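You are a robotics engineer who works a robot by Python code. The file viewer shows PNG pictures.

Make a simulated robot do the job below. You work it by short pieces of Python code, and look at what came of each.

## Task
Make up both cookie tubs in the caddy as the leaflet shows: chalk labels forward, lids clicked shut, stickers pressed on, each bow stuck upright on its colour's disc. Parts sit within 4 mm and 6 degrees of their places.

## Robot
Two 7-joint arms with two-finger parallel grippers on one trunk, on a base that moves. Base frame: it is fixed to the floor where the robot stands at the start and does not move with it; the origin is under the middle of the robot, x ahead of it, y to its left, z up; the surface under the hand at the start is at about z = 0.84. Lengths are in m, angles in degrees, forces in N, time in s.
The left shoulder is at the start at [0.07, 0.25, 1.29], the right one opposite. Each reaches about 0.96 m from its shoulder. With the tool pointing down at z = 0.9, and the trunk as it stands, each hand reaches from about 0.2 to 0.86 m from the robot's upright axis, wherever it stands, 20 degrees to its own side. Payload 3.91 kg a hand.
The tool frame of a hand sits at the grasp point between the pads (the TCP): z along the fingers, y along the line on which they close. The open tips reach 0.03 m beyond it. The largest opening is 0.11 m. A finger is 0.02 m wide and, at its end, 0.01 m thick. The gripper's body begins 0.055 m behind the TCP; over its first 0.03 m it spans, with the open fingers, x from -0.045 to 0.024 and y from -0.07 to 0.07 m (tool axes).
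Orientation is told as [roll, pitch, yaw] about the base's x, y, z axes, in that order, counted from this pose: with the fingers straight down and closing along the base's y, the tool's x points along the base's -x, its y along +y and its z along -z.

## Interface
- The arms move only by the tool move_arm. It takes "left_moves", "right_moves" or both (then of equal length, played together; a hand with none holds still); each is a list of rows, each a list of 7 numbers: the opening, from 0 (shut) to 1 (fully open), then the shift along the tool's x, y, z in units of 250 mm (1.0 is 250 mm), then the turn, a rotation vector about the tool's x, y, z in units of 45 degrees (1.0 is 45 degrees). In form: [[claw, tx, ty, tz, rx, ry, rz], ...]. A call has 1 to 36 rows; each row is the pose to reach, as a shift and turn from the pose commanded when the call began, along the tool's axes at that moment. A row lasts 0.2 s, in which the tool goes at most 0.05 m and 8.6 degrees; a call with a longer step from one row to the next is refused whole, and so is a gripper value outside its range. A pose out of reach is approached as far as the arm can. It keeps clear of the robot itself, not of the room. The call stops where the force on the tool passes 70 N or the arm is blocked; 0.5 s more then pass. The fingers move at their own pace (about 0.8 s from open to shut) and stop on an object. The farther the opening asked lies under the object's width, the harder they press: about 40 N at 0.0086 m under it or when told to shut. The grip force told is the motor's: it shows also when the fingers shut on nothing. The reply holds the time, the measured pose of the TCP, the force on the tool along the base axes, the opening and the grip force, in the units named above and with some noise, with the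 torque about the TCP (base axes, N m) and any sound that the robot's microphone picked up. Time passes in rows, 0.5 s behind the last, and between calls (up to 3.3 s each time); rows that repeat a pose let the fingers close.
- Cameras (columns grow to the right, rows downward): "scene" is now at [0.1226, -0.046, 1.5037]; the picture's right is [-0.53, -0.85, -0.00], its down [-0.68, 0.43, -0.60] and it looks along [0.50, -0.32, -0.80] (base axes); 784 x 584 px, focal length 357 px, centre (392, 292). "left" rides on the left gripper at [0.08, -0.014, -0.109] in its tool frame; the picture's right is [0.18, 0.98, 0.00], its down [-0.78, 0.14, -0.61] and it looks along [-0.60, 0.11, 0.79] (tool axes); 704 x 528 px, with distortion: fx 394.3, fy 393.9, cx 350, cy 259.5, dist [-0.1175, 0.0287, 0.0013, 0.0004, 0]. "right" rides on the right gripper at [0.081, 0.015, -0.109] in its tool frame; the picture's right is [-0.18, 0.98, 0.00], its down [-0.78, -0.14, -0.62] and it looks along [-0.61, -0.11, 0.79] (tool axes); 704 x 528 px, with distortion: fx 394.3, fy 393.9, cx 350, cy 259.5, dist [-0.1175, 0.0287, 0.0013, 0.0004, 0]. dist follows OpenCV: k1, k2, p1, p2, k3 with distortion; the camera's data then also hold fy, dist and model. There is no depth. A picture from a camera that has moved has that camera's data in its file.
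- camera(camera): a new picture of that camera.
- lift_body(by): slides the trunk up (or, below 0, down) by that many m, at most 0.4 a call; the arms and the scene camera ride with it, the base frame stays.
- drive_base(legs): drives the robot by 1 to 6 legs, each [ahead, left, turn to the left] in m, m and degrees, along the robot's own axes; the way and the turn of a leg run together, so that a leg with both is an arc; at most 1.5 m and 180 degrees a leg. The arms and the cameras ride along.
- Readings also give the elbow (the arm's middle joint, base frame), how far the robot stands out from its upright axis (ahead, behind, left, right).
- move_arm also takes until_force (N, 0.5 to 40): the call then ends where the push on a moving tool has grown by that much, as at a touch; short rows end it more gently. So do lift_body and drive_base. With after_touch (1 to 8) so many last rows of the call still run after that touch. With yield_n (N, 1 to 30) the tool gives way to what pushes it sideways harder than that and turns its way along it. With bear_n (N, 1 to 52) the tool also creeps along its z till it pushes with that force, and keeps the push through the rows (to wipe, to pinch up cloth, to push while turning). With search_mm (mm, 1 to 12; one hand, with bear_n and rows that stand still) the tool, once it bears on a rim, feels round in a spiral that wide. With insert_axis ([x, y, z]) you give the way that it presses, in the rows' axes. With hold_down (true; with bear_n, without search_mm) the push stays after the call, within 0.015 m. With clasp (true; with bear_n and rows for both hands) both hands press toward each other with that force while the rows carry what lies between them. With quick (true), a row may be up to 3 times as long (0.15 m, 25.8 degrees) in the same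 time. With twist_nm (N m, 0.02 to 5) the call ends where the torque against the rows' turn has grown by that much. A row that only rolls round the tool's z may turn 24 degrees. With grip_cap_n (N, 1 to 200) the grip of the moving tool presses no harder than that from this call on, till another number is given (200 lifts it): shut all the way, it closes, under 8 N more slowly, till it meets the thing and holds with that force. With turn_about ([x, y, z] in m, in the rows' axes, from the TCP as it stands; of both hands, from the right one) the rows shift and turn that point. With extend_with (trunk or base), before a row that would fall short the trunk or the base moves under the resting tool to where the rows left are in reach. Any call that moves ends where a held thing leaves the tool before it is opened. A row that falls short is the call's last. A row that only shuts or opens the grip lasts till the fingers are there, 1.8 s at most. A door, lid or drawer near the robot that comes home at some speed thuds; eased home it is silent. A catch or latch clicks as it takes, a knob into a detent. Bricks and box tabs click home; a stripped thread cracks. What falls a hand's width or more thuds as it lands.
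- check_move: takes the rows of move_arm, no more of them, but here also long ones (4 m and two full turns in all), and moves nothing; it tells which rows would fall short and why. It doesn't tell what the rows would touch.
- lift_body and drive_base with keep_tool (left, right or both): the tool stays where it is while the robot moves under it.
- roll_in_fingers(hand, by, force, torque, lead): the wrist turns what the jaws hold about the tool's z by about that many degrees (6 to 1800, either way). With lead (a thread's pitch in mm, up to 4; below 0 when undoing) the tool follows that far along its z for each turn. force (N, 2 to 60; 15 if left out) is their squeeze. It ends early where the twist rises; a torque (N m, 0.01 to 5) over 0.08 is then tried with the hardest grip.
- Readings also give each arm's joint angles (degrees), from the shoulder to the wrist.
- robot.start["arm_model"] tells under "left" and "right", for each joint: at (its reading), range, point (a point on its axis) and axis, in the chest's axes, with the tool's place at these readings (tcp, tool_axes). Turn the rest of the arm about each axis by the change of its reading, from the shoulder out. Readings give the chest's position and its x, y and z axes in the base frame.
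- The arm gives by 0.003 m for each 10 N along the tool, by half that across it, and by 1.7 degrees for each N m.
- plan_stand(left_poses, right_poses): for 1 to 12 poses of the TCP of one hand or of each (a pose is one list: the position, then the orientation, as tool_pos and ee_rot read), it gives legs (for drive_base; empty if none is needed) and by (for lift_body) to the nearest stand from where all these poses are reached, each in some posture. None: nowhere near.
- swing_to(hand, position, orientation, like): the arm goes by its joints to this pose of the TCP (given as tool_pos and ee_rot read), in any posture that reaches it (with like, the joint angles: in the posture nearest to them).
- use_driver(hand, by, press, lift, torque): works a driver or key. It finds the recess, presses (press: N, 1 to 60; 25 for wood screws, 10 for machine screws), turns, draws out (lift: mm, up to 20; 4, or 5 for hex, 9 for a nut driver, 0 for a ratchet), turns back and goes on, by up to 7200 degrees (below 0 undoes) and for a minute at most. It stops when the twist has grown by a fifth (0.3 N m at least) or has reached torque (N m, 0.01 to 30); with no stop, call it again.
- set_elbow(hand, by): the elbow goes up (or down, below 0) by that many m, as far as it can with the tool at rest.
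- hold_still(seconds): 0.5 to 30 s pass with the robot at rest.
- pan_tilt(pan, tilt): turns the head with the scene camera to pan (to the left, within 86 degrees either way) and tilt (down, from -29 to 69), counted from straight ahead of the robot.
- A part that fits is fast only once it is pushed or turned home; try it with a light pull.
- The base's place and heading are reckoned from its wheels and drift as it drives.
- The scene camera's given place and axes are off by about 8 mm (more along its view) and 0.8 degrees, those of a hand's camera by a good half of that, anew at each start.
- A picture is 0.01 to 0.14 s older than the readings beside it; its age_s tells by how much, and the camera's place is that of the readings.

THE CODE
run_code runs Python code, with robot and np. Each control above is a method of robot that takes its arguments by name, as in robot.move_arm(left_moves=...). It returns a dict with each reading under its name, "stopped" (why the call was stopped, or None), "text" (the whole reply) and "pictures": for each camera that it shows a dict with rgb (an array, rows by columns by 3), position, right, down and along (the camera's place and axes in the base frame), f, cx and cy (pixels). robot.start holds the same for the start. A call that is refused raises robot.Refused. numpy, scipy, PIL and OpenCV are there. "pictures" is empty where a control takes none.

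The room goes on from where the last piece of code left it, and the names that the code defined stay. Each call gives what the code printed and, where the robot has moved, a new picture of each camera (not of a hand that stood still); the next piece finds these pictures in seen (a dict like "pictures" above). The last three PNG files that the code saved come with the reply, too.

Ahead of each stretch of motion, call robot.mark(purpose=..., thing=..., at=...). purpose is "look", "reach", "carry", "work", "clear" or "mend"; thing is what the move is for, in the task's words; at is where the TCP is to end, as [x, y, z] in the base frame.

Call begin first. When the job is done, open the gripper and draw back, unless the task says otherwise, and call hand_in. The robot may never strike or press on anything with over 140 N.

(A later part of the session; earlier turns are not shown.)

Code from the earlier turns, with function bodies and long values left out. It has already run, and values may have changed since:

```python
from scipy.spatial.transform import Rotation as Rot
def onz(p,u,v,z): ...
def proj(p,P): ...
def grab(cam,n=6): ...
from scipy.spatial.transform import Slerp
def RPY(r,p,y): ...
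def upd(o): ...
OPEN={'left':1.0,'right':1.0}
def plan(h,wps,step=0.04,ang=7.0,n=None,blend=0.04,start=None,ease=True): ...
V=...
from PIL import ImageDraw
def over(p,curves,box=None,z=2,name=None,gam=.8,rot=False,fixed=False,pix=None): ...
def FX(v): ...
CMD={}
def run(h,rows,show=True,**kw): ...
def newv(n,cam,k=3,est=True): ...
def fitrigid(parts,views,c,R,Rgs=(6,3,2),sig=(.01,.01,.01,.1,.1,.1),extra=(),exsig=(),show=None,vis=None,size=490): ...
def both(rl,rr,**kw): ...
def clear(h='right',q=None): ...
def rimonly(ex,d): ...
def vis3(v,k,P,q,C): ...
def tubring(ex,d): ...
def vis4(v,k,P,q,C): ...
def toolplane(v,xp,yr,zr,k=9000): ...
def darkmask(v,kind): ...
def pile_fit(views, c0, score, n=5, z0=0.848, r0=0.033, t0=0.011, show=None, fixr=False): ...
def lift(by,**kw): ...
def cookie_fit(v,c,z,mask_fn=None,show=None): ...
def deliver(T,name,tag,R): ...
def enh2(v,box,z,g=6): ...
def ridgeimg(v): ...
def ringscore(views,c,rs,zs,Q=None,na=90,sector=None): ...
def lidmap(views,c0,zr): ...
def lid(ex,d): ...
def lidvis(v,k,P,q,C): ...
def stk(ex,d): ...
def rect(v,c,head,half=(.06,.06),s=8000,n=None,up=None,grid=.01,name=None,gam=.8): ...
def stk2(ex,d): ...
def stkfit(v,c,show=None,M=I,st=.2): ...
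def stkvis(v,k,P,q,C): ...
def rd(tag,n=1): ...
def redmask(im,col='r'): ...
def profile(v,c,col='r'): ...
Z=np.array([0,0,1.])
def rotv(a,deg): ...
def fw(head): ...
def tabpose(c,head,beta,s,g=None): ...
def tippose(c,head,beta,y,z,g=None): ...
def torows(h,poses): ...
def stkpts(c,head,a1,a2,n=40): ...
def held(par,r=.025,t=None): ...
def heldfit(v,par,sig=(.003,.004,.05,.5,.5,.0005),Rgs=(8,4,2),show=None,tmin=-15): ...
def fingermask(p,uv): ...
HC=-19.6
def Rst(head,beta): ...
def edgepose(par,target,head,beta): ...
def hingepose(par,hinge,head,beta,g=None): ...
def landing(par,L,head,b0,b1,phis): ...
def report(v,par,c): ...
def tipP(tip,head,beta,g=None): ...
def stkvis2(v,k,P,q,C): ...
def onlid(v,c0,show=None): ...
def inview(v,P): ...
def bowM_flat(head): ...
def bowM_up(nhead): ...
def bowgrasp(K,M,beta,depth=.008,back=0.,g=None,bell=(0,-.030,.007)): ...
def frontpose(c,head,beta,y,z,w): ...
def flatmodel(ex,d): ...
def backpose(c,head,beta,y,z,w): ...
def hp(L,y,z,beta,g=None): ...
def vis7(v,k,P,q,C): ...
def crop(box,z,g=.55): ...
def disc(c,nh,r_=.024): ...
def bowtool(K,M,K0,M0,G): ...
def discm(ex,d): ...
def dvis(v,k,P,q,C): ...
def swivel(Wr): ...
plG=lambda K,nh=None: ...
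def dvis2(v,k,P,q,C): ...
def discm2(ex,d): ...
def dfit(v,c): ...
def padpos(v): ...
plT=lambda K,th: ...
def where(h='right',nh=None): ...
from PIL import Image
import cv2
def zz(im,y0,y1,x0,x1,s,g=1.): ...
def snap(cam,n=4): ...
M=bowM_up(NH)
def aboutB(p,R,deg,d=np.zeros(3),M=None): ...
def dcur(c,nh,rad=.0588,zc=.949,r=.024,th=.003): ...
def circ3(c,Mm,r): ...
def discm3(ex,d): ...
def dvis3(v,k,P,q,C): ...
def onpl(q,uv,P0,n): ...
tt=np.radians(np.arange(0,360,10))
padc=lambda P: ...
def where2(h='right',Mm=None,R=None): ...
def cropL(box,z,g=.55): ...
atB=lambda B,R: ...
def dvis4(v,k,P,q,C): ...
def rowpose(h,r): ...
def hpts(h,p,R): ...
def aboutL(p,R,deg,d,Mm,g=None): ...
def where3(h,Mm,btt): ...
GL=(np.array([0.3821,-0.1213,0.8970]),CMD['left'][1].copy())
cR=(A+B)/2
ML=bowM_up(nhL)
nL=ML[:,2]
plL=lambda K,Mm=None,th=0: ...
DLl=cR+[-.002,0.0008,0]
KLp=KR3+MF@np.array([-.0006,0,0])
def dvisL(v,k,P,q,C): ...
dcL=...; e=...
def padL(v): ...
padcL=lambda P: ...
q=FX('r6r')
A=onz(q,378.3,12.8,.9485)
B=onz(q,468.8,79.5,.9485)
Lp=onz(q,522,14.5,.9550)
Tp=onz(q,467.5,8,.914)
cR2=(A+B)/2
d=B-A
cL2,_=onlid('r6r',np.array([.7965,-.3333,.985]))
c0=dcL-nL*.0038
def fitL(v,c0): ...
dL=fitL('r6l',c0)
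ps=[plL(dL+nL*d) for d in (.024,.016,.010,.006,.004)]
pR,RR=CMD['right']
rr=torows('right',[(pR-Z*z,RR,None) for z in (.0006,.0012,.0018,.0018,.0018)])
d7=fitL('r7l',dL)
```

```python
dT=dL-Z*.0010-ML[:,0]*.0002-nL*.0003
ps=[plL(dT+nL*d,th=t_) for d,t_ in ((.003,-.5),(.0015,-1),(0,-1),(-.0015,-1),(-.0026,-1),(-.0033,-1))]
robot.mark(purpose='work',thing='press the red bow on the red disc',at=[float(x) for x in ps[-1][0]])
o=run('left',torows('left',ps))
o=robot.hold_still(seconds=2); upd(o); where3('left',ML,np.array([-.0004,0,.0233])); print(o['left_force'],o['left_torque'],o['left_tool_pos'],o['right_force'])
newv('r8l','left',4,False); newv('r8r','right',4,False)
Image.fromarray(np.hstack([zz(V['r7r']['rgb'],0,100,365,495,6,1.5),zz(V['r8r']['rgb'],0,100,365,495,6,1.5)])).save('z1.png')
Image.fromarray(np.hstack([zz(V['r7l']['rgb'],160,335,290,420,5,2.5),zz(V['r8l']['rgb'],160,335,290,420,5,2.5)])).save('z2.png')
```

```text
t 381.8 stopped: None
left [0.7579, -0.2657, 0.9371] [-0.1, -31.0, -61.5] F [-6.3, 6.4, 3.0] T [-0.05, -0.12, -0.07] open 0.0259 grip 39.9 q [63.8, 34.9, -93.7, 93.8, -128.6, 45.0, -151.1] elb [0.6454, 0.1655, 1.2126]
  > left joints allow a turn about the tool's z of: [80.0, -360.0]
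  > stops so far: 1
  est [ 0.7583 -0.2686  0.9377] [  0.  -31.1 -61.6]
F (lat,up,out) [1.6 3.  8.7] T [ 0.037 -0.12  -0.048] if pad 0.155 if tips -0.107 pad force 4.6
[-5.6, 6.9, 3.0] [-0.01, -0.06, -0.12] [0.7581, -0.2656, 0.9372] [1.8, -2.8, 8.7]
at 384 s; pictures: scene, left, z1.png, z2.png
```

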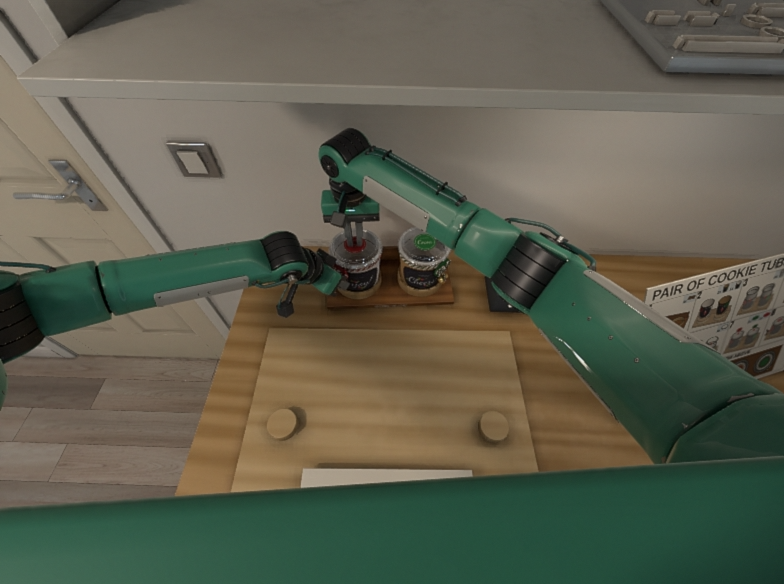

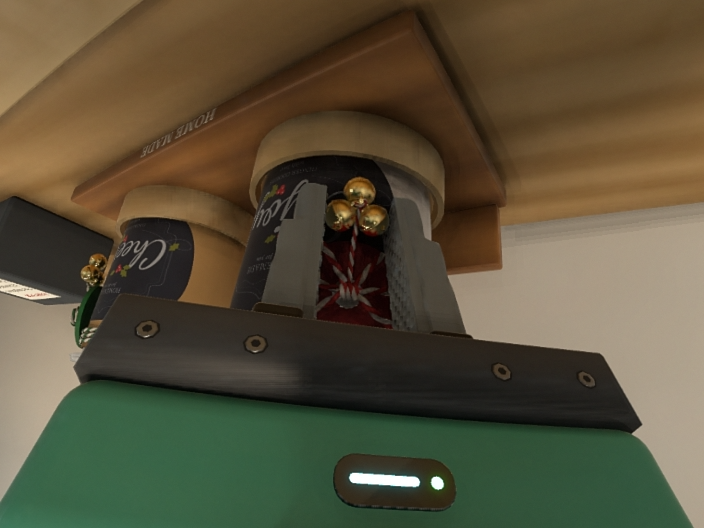

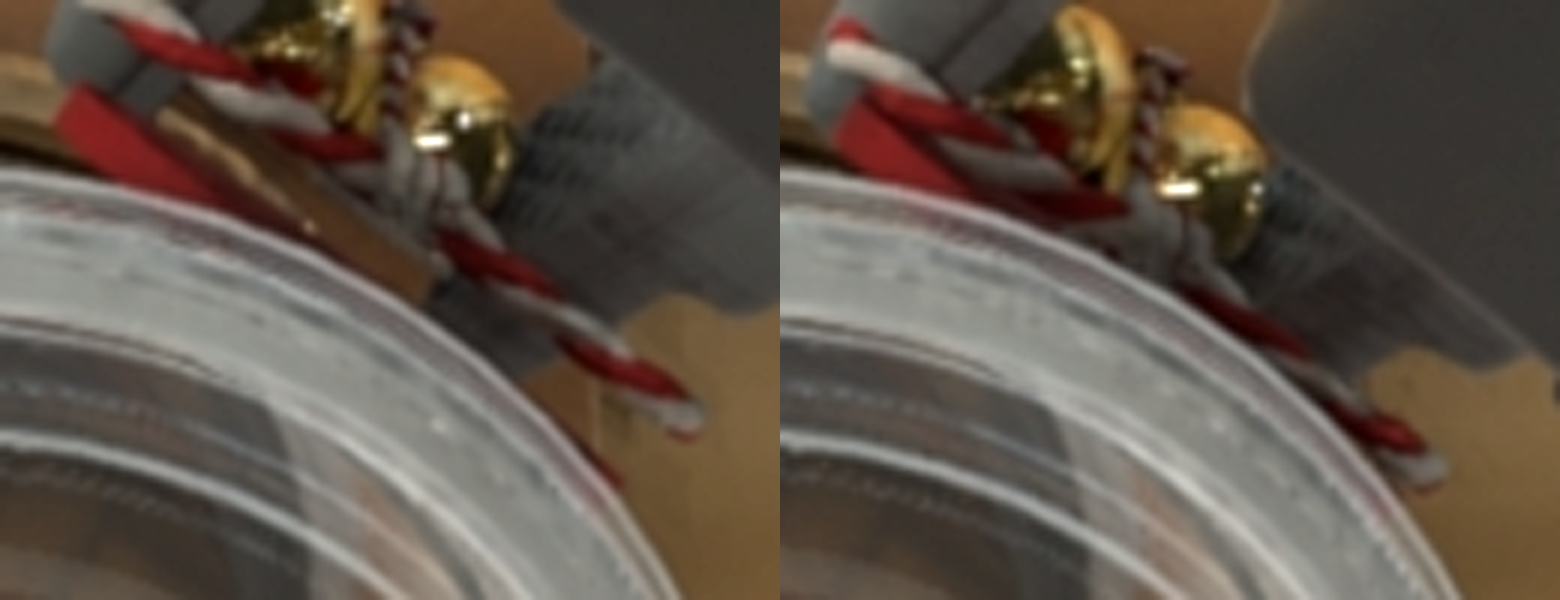

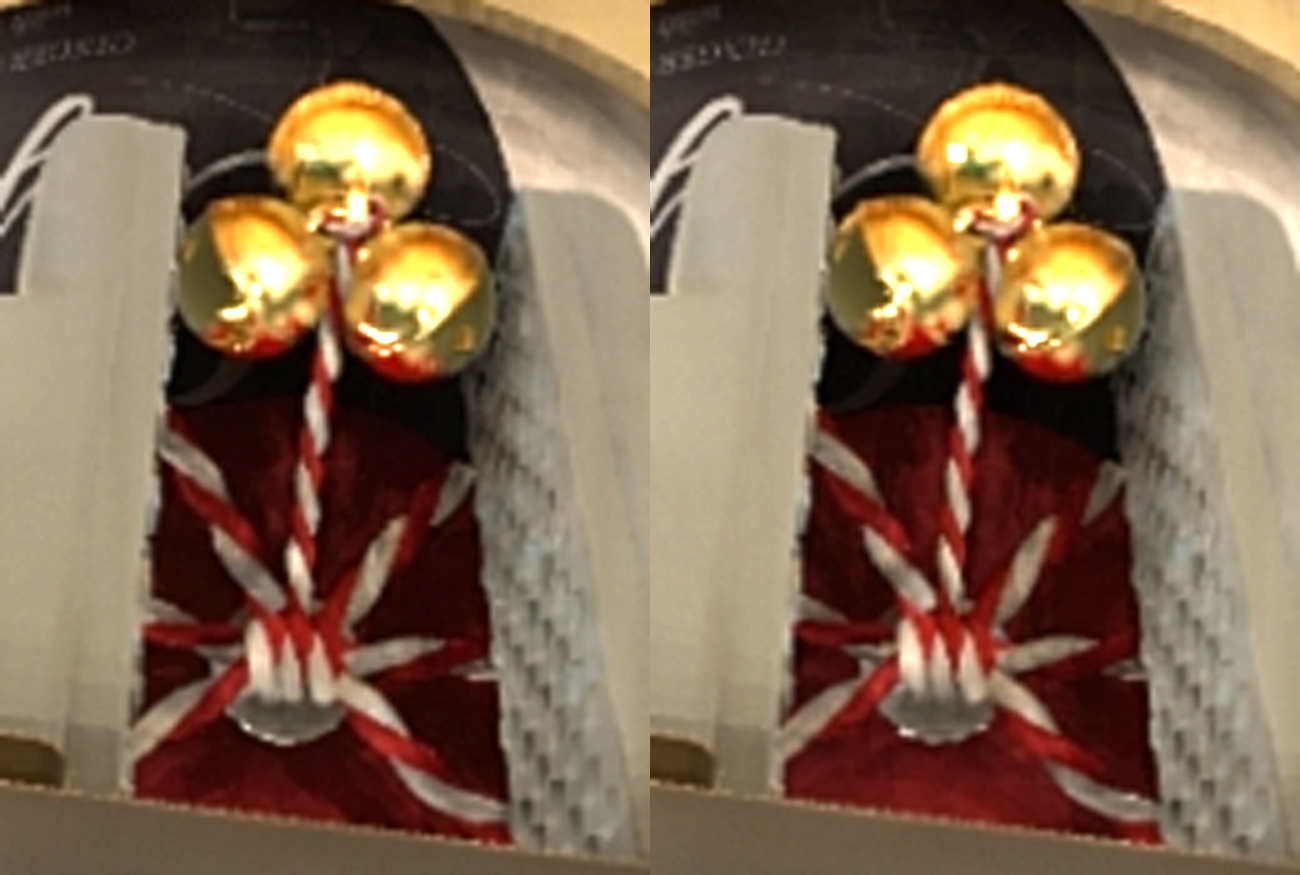

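```python
ps=[(*plL(dT+nL*d,th=-1)[:2],g) for d,g in ((-.0022,None),(-.0017,None),(-.0016,None),(-.0015,None),(-.001,None),(-.0007,.0315),(0,.0315),(.0005,.0315))]
robot.mark(purpose='clear',thing='red bow',at=[float(x) for x in ps[-1][0]])
o=run('left',torows('left',ps))
newv('r9l','left',4,False); newv('r9r','right',4,False)
Image.fromarray(np.hstack([zz(V['r8r']['rgb'],0,100,365,495,6,1.5),zz(V['r9r']['rgb'],0,100,365,495,6,1.5)])).save('z1.png')
Image.fromarray(np.hstack([zz(V['r8l']['rgb'],160,335,290,420,5,2.5),zz(V['r9l']['rgb'],160,335,290,420,5,2.5)])).save('z2.png')
```

```text
t 385.7 stopped: None
left [0.7573, -0.2644, 0.9377] [-0.3, -30.9, -61.5] F [0.6, -0.7, 0.3] T [-0.01, -0.04, 0.01] open 0.031 grip 0.0 q [63.9, 35.2, -93.7, 94.0, -128.4, 45.0, -151.2] elb [0.6439, 0.1696, 1.2138]
  > left joints allow a turn about the tool's z of: [80.0, -360.0]
  > stops so far: 1
  est [ 0.7567 -0.2651  0.9377] [ -0.  -31.  -61.6]
at 386 s; pictures: scene, left, z1.png, z2.png
```

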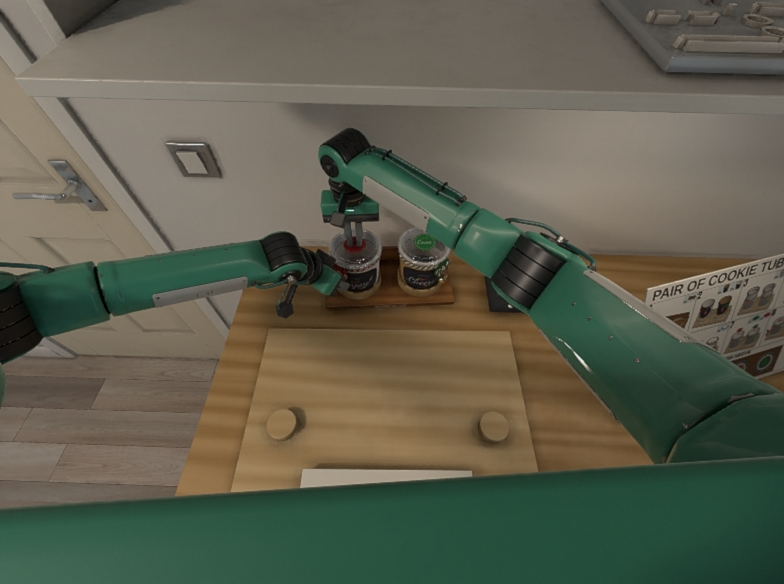

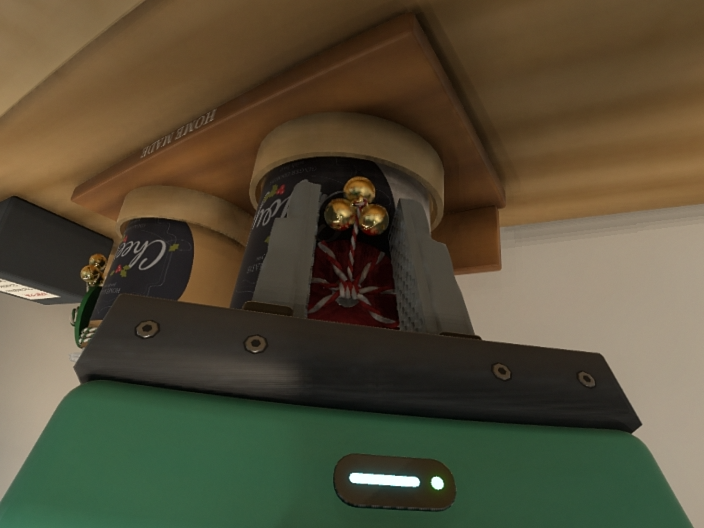

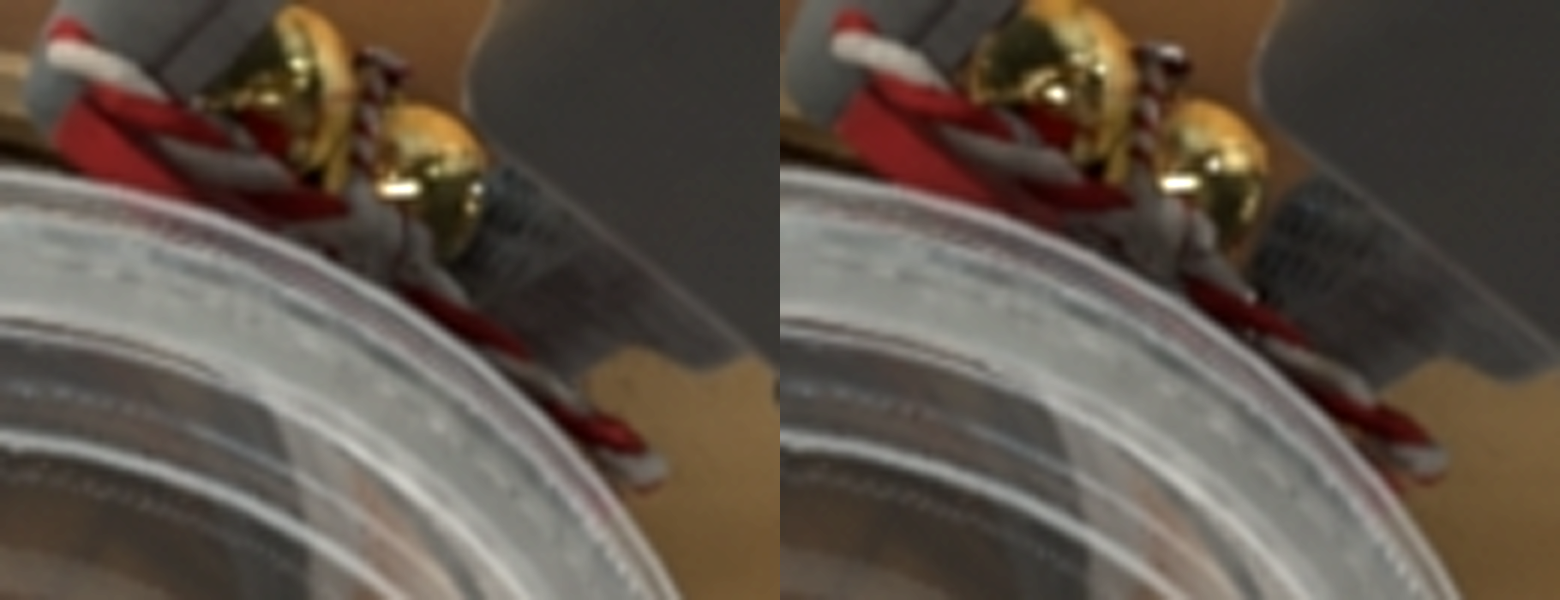

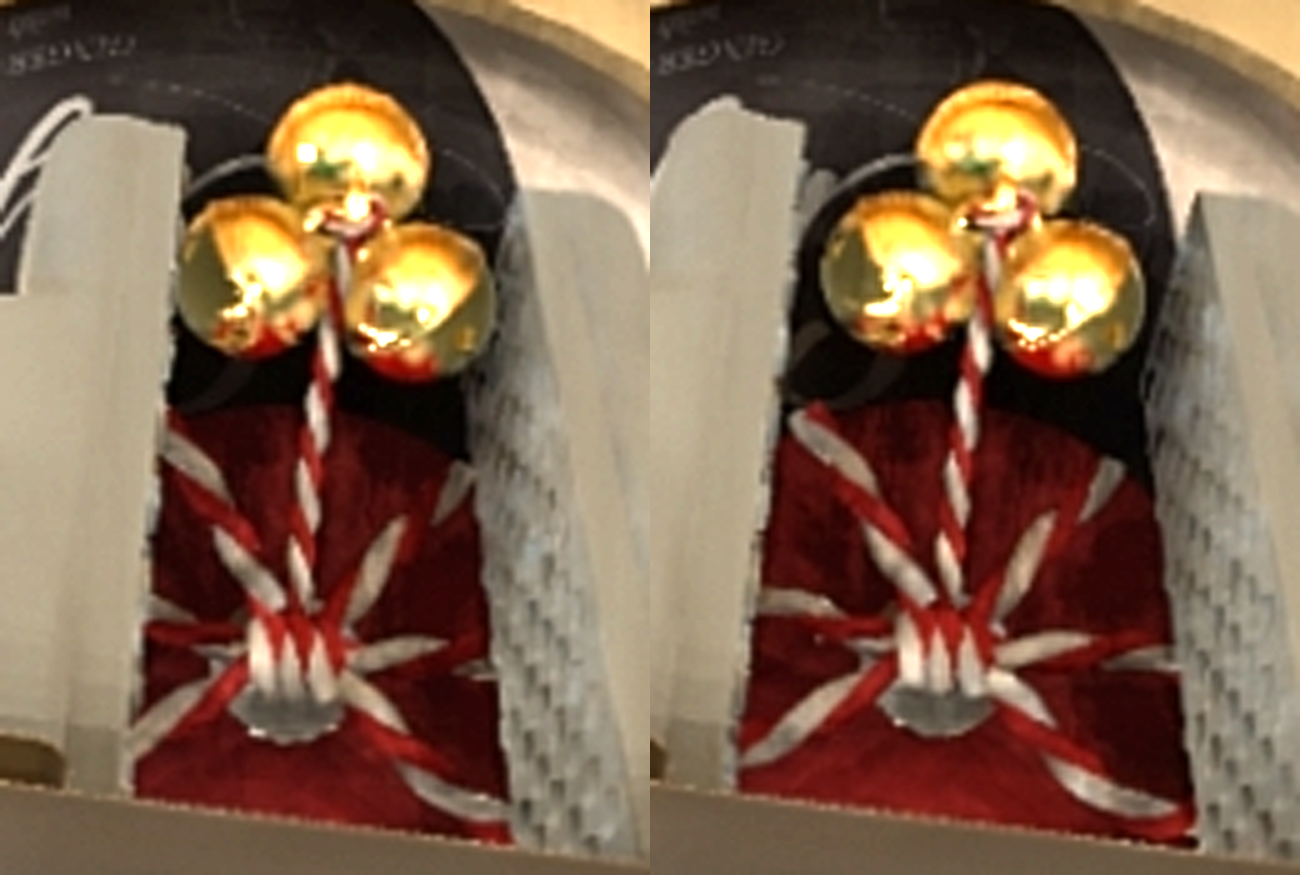

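```python
pL,RL=CMD['left']; pR,RR=CMD['right']; print(pR)
endL=pL+nL*.14+Z*.10+ML[:,0]*.02
endR=np.array([.58,-.52,1.10]); RE=RPY(0,-15,15); sr=Slerp([0,1],Rot.from_matrix([RR,RE]))
N=14
def timed(h,wps,sp,**kw):
    fine=np.array(plan(h,wps,n=200,ease=False,**kw)); fine=np.vstack([[OPEN[h],0,0,0,0,0,0],fine])
    sp=np.array(sp,float); return [list(map(float,fine[i])) for i in np.round(np.cumsum(sp)/sp.sum()*200).astype(int)]
rl=timed('left',[(pL+nL*.03+Z*.002,RL,.04),(pL+nL*.08+Z*.045+ML[:,0]*.008,RL,.07),(endL,RL,.09)],[.35,.7,1,1.2,1.3,1.3,1.3,1.3,1.2,1.1,1,.8,.6,.3],blend=.03)
rr=timed('right',[(pR+Z*.04,RR,.012),(pR+[-.07,-.05,.075],sr(.25).as_matrix(),.05),(endR,RE,.09)],[.15,.3,.6,.9,1.2,1.4,1.5,1.5,1.5,1.4,1.3,1.1,.8,.4],blend=.03)
t_=robot.check_move(left_moves=rl,right_moves=rr)['text']; print(t_)
for i in range(N):
    A=hpts('left',*rowpose('left',rl[i])); B=hpts('right',*rowpose('right',rr[i])); print(A[0].round(3),round(rl[i][0]*.11,3),B[0].round(3),round(rr[i][0]*.11,3),np.linalg.norm(A[:,None]-B[None],axis=2).min().round(3))
if 'every row' in t_:
    robot.mark(purpose='clear',thing='red bow and left tub',at=[float(x) for x in endL])
    o=both(rl,rr); print(clear('right'))
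    newv('Fl','left',6,True); newv('Fr','right',6,True); newv('Fs','scene',8)
    Image.fromarray(zz(V['Fs']['rgb'],205,325,305,475,8,1.3)).save('z1.png')
```

```text
[ 0.7965 -0.3333  1.013 ]
every row is in reach
[ 0.762 -0.275  0.912] 0.033 [ 0.796 -0.333  0.986] 0.009 0.097
[ 0.757 -0.266  0.913] 0.036 [ 0.796 -0.333  0.993] 0.01 0.106
[ 0.751 -0.256  0.915] 0.039 [ 0.796 -0.333  1.008] 0.011 0.116
[ 0.744 -0.245  0.922] 0.046 [ 0.79  -0.338  1.024] 0.015 0.13
[ 0.735 -0.234  0.934] 0.054 [ 0.771 -0.352  1.036] 0.026 0.145
[ 0.728 -0.223  0.945] 0.062 [ 0.746 -0.37   1.049] 0.04 0.157
[ 0.72  -0.213  0.956] 0.069 [ 0.721 -0.391  1.058] 0.052 0.175
[ 0.711 -0.203  0.968] 0.074 [ 0.697 -0.414  1.061] 0.059 0.198
[ 0.704 -0.194  0.978] 0.078 [ 0.671 -0.439  1.063] 0.066 0.228
[ 0.697 -0.185  0.988] 0.081 [ 0.647 -0.461  1.065] 0.073 0.253
[ 0.69  -0.178  0.997] 0.085 [ 0.626 -0.481  1.067] 0.079 0.278
[ 0.685 -0.172  1.004] 0.087 [ 0.607 -0.499  1.069] 0.084 0.303
[ 0.682 -0.167  1.01 ] 0.089 [ 0.595 -0.511  1.07 ] 0.088 0.321
[ 0.68  -0.165  1.012] 0.09 [ 0.588 -0.518  1.071] 0.09 0.331
t 389.7 stopped: None
left [0.6741, -0.1534, 1.0369] [-0.3, -31.1, -61.3] F [0.4, -0.6, 0.7] T [-0.02, -0.03, 0.0] open 0.0905 grip 0.1 q [66.9, 56.3, -91.7, 123.8, -130.0, 53.1, -145.1] elb [0.5978, 0.2953, 1.2735]
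right [0.5797, -0.5222, 1.0991] [0.2, -15.3, 15.1] F [0.2, 0.0, -1.0] T [0.04, -0.01, 0.02] open 0.0897 grip 0.2 q [49.3, 46.7, -52.7, 117.1, 61.9, -91.8, 22.6] elb [0.2358, -0.743, 1.1907]
  > left joints allow a turn about the tool's z of: [60.0, -360.0]
  > right joints allow a turn about the tool's z of: [160.0, -200.0]
  > stops so far: 1
  est left [ 0.6729 -0.1519  1.0375] [ -0.1 -31.  -61.5]
  est right [ 0.5799 -0.5211  1.0995] [  0.1 -15.1  15.1]
(np.float64(0.148), np.float64(0.099))
at 390 s; pictures: scene, right, left, z1.png
```

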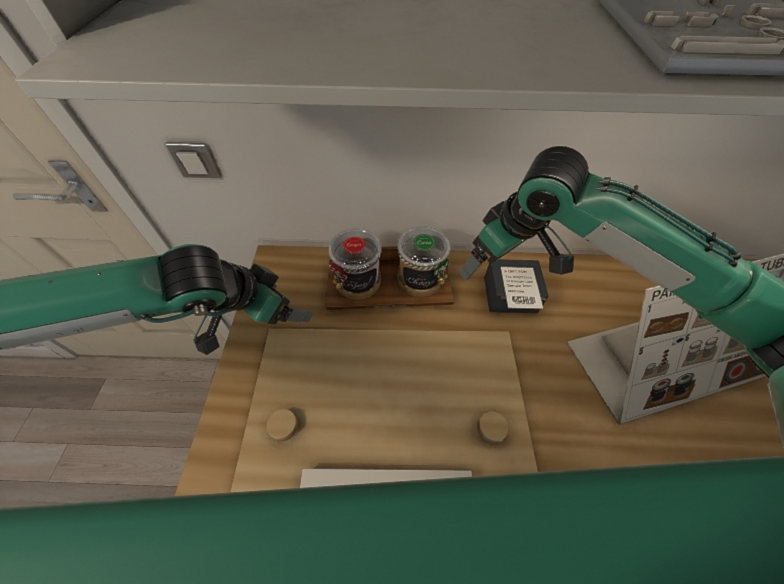

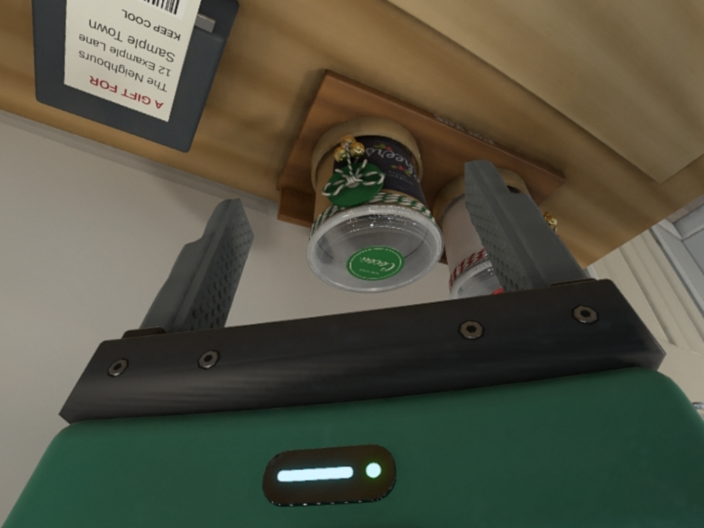

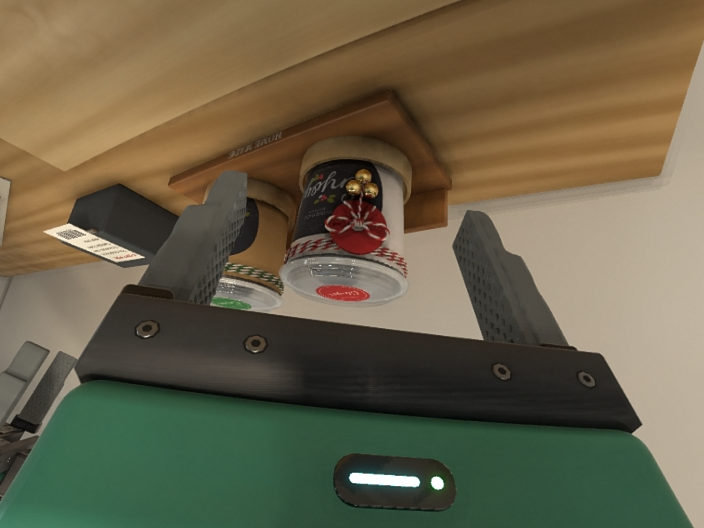

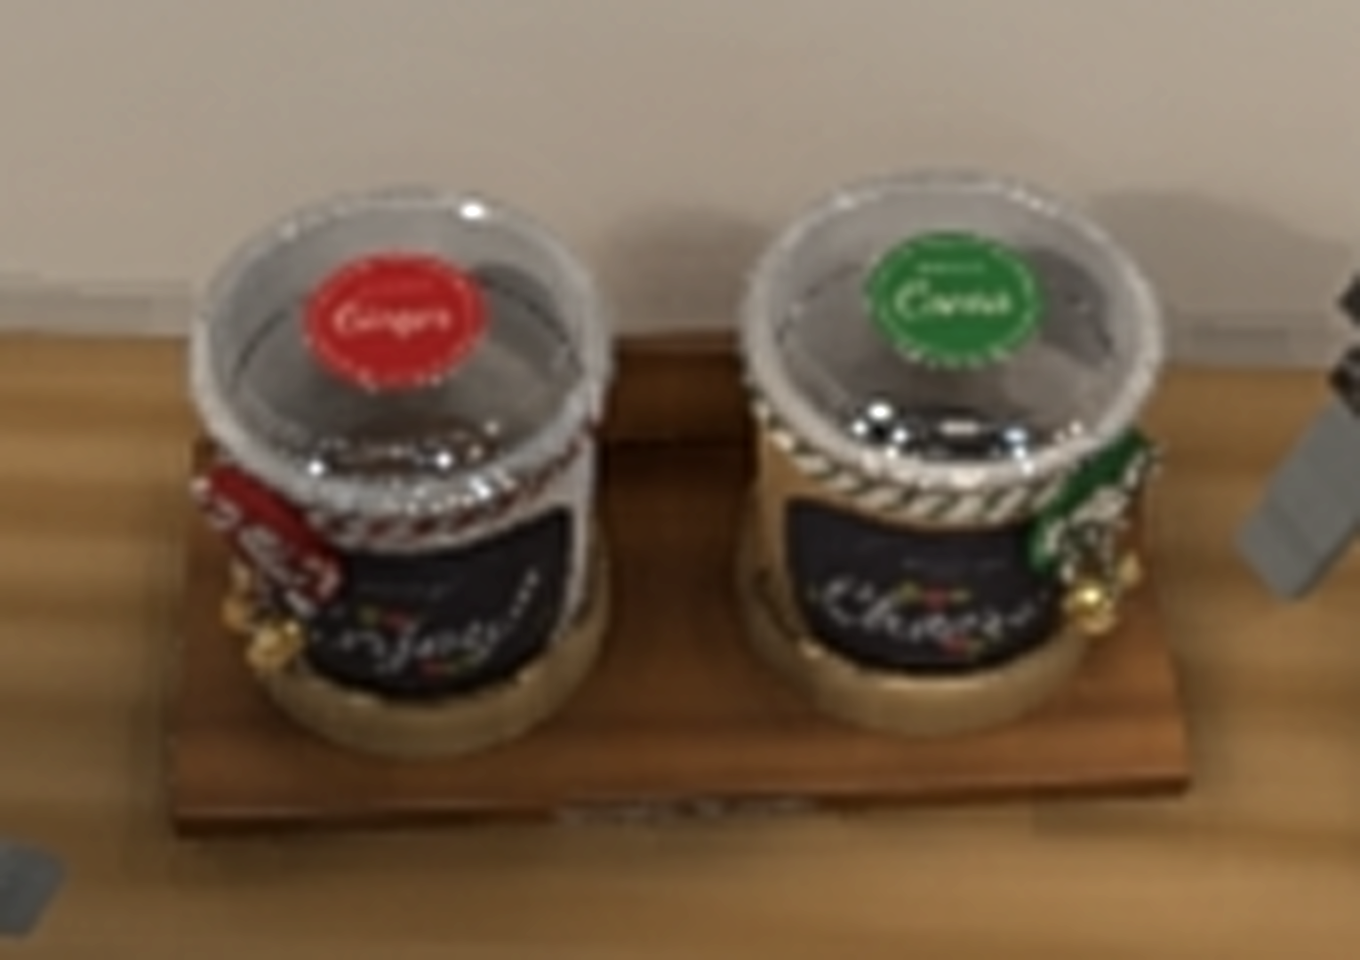

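```python
def allvis(v,k,P,q,C): return np.ones(len(P),bool)
def notbot(v,k,P,q,C): return (P[:,2]>P[:,2].mean()-.016)&(np.abs(P[:,2]-P[:,2].mean()-.007)>.0085)
dG,MG,_=fitrigid(discm3,['Fr'],np.array([.6886,-.5012,.948]),M,extra=[.0238],exsig=[.0001],sig=(.003,.003,.003,1e-3,1e-3,1e-3),Rgs=(5,3,2),vis=allvis)
dRd,MR,_=fitrigid(discm3,['Fl'],dL,ML,extra=[.0238],exsig=[.0001],sig=(.003,.003,.003,1e-3,1e-3,1e-3),Rgs=(5,3,2),vis=allvis)
ims=[]
for v,c,Mm in (('Fl',dRd,ML),('Fr',dG,M)):
    for off in (.0,.0035,.0075):
        ims.append(np.array(rect(v,c+Mm[:,2]*off,0,half=(.032,.052),s=4700,n=Mm[:,2],up=Z,grid=.01,gam=.6)))
Image.fromarray(np.hstack(ims)).save('z1.png')
def unwrap(v,c,z0=.875,z1=.975,r0=.044,r1=.0545,a0=-100,a1=100,s=4.5):
    q=FX(v); an=np.radians(HC+180+np.arange(a0,a1,1/s)); z=np.linspace(z1,z0,420); A,Zz=np.meshgrid(an,z); rr_=r0+(r1-r0)*(Zz-z0)/(z1-z0)
    P=np.stack([c[0]+rr_*np.cos(A),c[1]+rr_*np.sin(A),Zz],-1); uv=proj(q,P.reshape(-1,3)).reshape(*A.shape,2).astype(np.float32)
    im=Image.fromarray((255*(cv2.remap(V[v]['rgb'],uv[...,0],uv[...,1],cv2.INTER_CUBIC)/255.)**.6).astype(np.uint8)); d=ImageDraw.Draw(im)
    for a in range(a0+10,a1,10): d.line([(a-a0)*s,0,(a-a0)*s,420 if a==0 else 14],fill='cyan'); d.text(((a-a0)*s+2,14),str(a),fill='cyan')
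    return np.array(im)
Image.fromarray(np.vstack([np.hstack([unwrap('Fs',[.7955,-.333]),unwrap('Fs',[.7415,-.4785])]),np.hstack([unwrap('Fl',[.7946,-.3333]),unwrap('Fr',[.742,-.4785])])])).save('z2.png')
Image.fromarray(np.hstack([zz(V['Fl']['rgb'],100,320,265,445,4.5,1.2)[::-1,::-1],zz(V['Fr']['rgb'],85,305,275,455,4.5,1.5)[::-1,::-1]])).save('z3.png')
```

```text
c [ 0.6862 -0.5015  0.9518] axis [-0.9205 -0.3907  0.0001] heading -67.0 ex [0.0239] sd mm/deg [1.4 0.3 1.5] [0.1 0.1 0.1] [0.1] cost 13.3 [('Fr', 0, 217)]
c [ 0.7645 -0.2787  0.9505] axis [-0.4757  0.8796  0.0001] heading -151.6 ex [0.0239] sd mm/deg [1.  1.3 0.8] [0.1 0.1 0.1] [0.1] cost 8.7 [('Fl', 0, 235)]
at 390 s; pictures: z1.png, z2.png, z3.png
```

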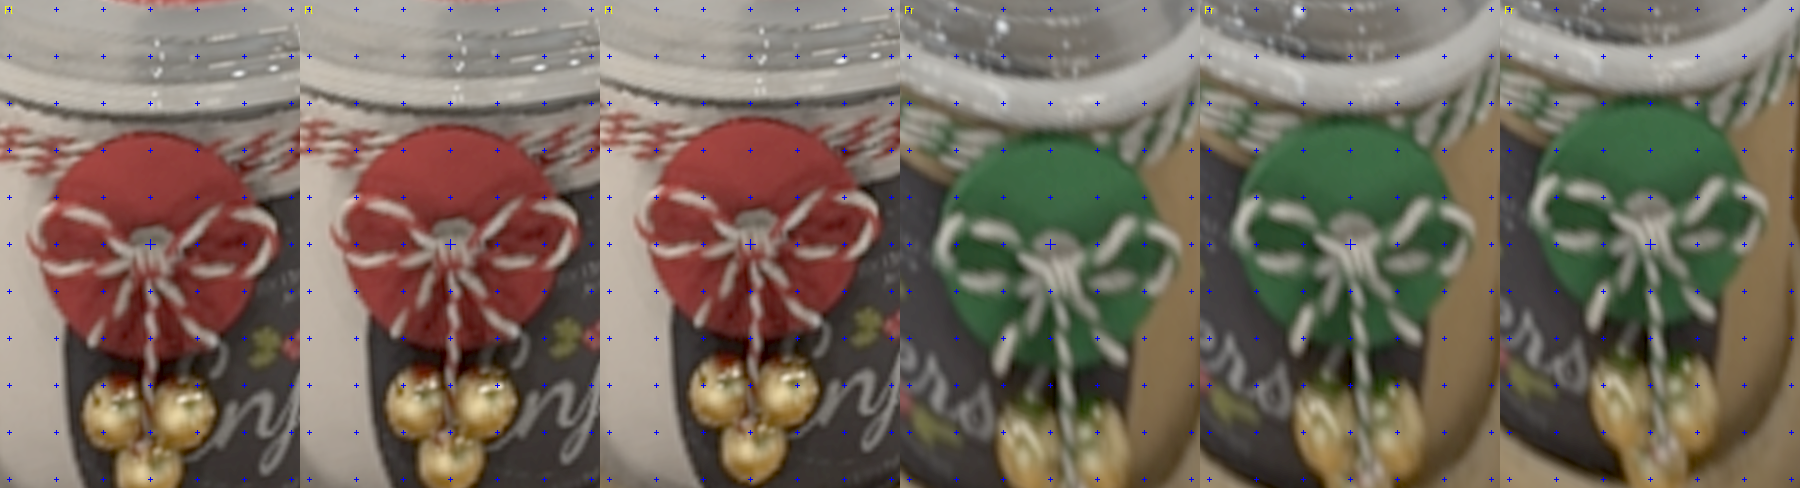

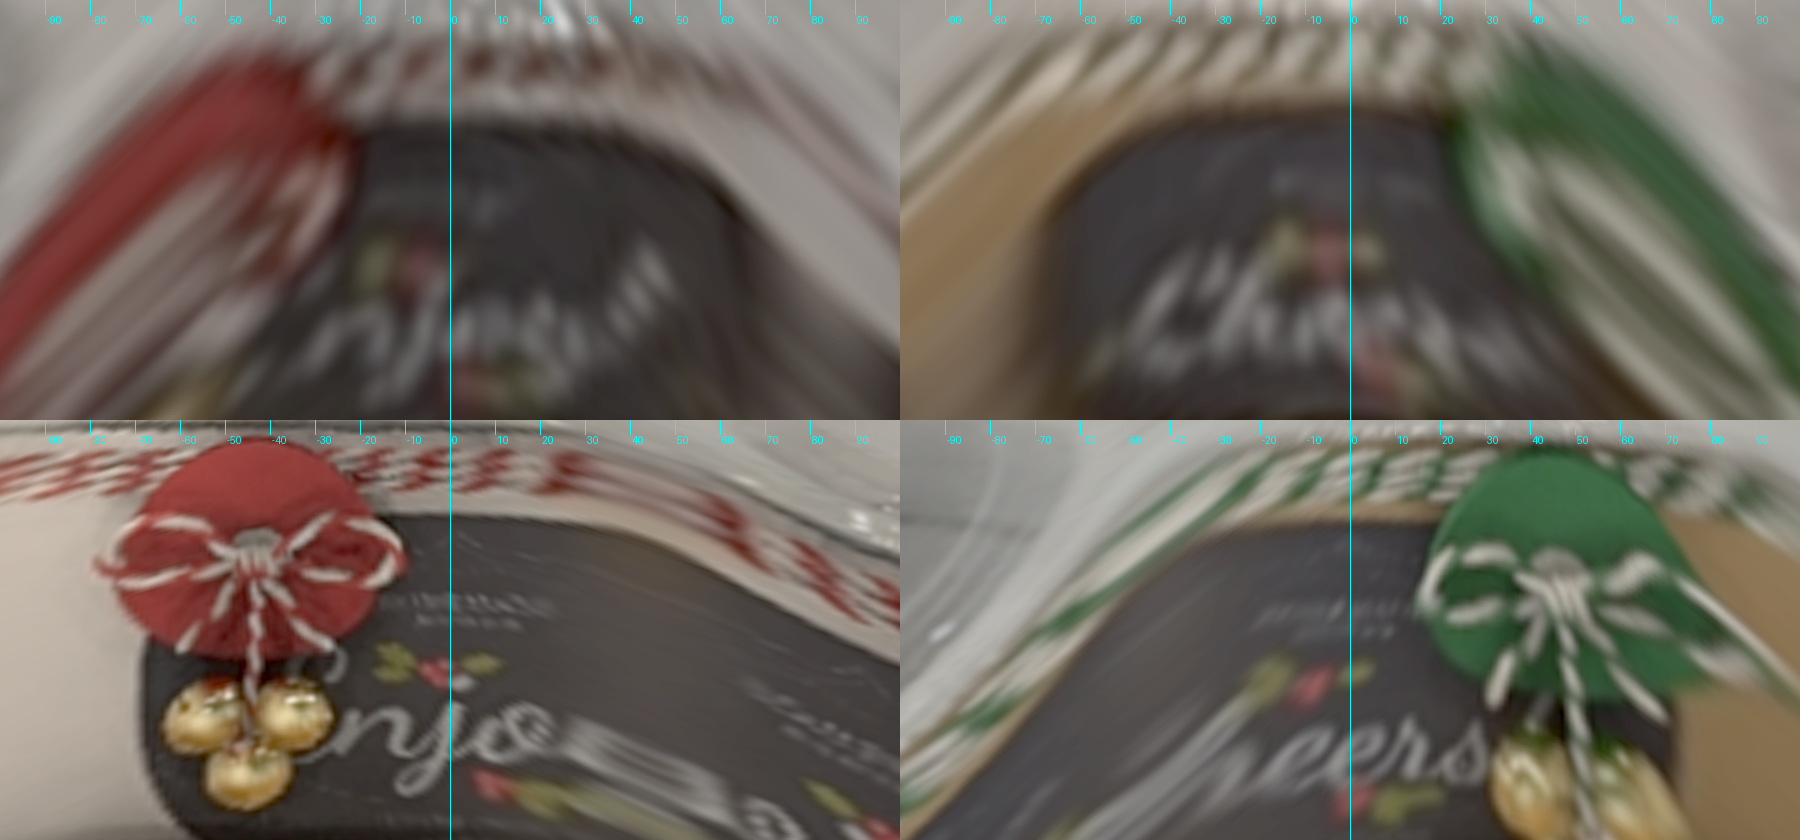

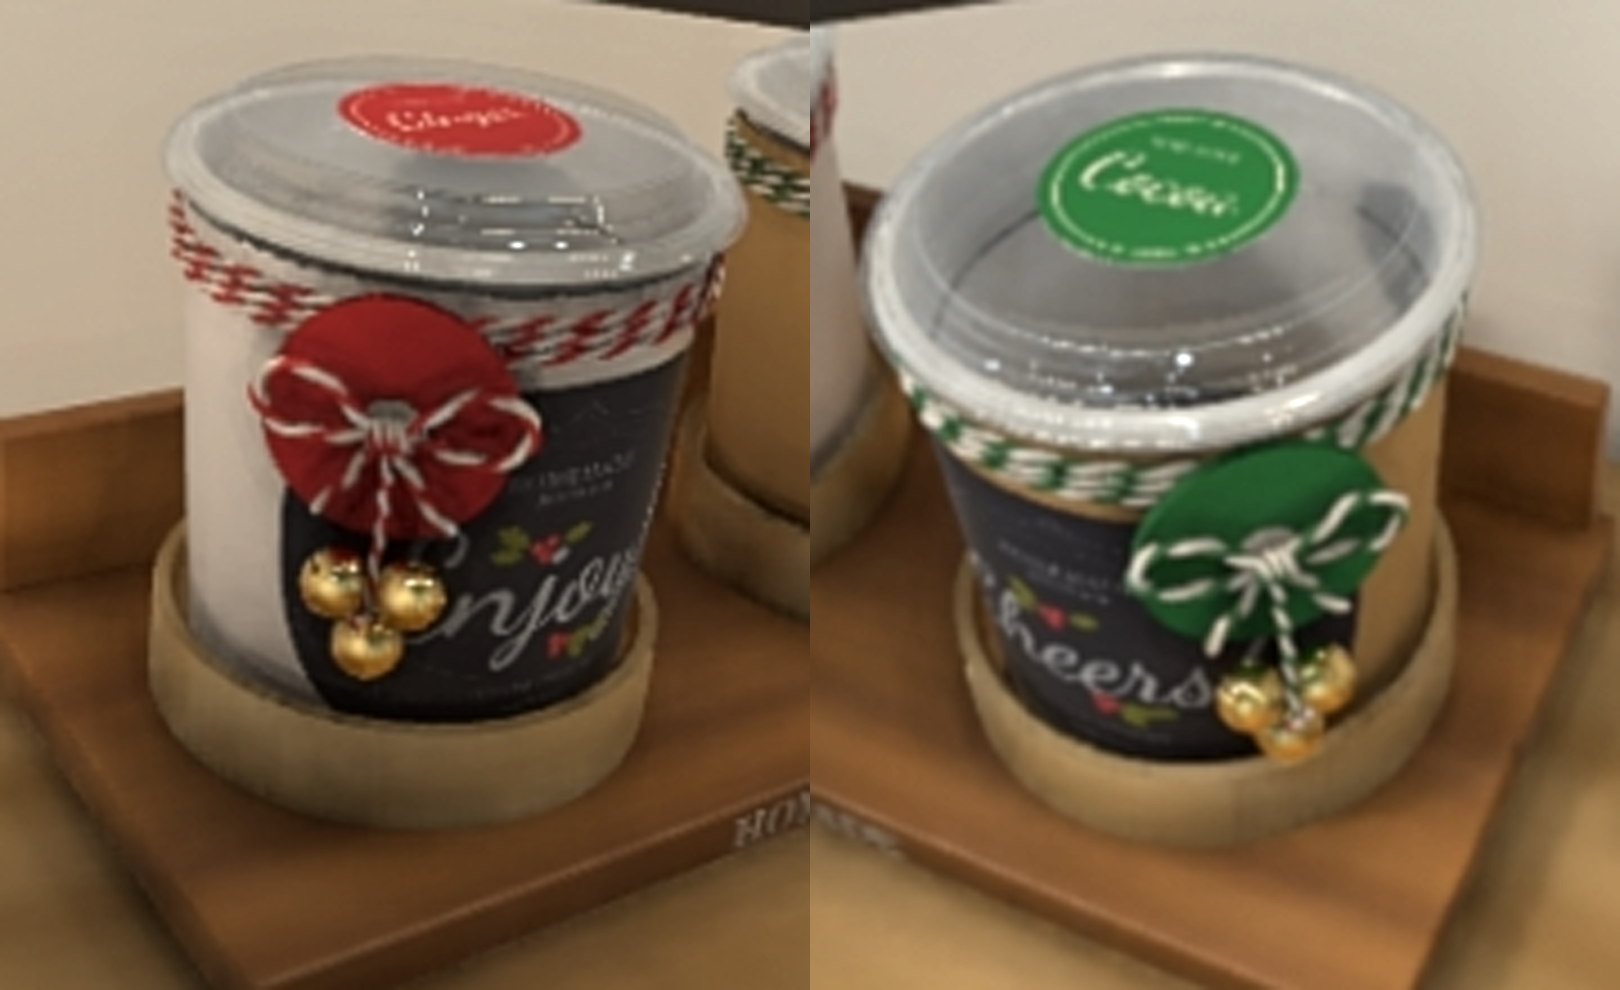

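```python
o=robot.hold_still(seconds=4); upd(o)
al=grab('left',4)['rgb']; ar=grab('right',4)['rgb']
Image.fromarray(np.hstack([zz(al,100,320,265,445,4,1.2)[::-1,::-1],zz(ar,85,305,275,455,4,1.5)[::-1,::-1]])).save('z1.png')
for n,a_,b_,bx in (('red',V['Fl']['rgb'],al,(165,260,320,395)),('green',V['Fr']['rgb'],ar,(130,210,315,390))):
    g=lambda x:cv2.cvtColor(np.asarray(x,np.uint8)[bx[0]:bx[1],bx[2]:bx[3]],cv2.COLOR_RGB2GRAY).astype(np.float32)
    print(n,'shift px',np.round(cv2.phaseCorrelate(g(a_),g(b_))[0],2))
print(o['left_force'],o['right_force'],o['left_opening'],o['right_opening'])
```

```text
red shift px [ 0.52 -0.02]
green shift px [ 0.54 -0.  ]
[0.1, 0.6, -0.3] [0.5, -0.5, -0.1] 0.0905 0.0897
at 394 s; pictures: scene, z1.png
```

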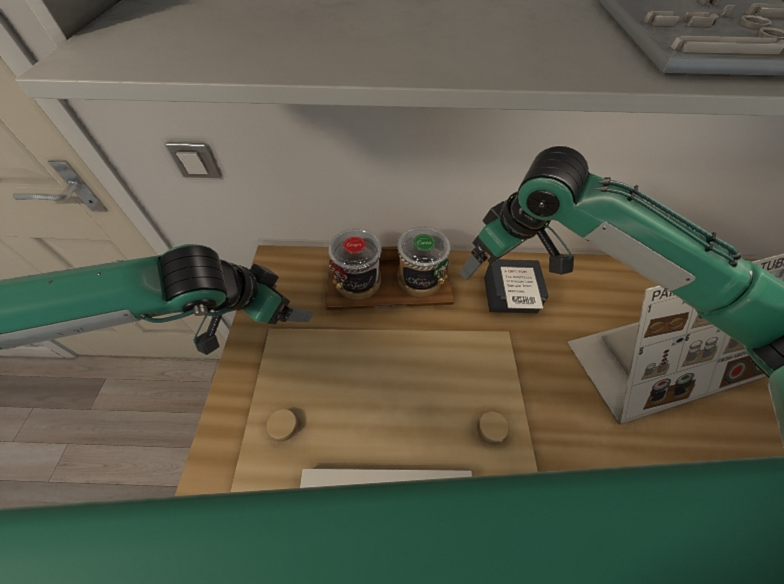

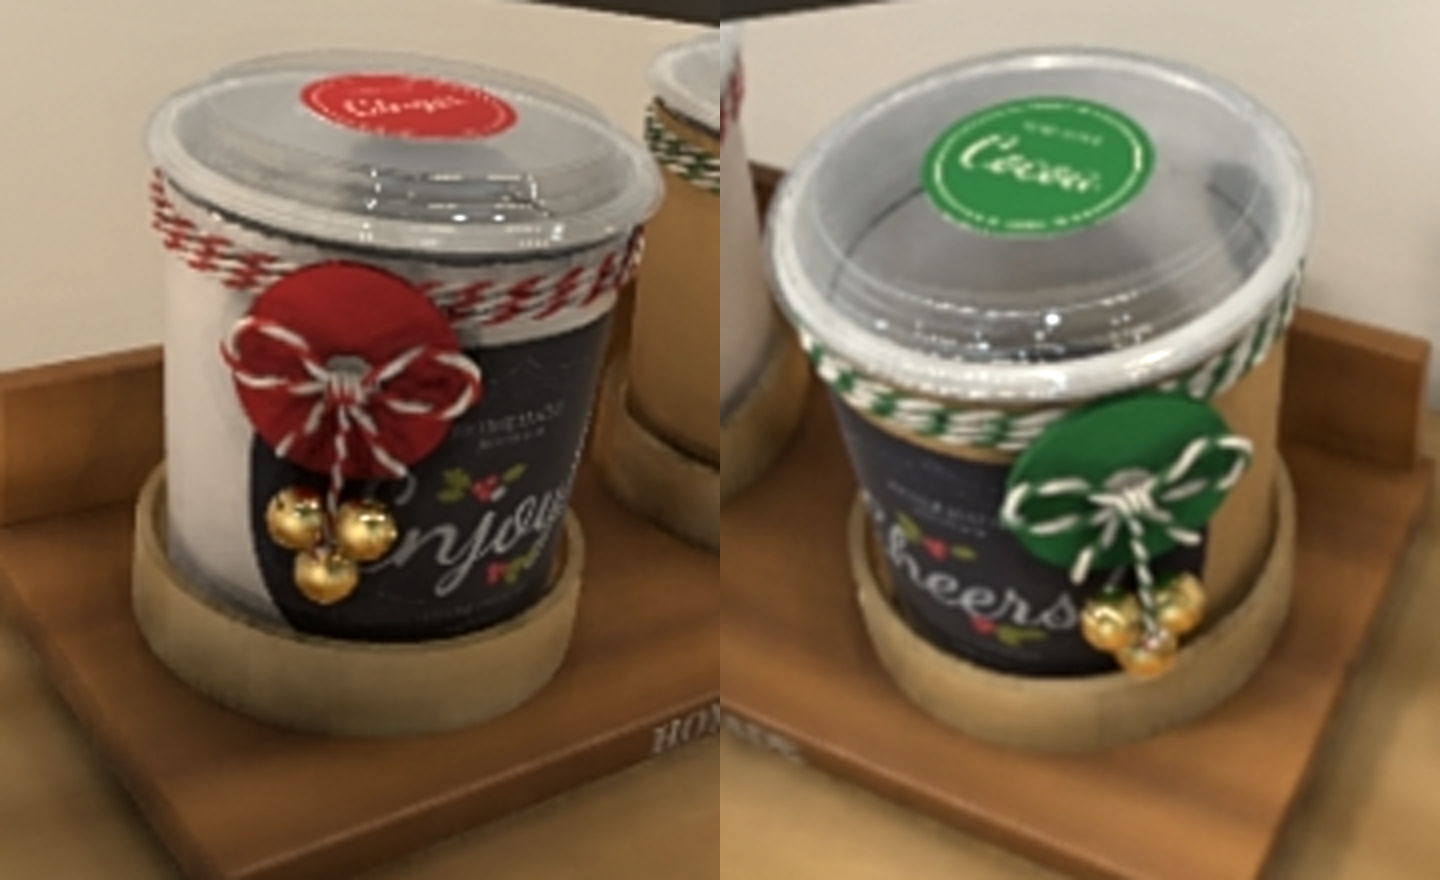

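Request:
hand_in()

```text
Handed in.
```

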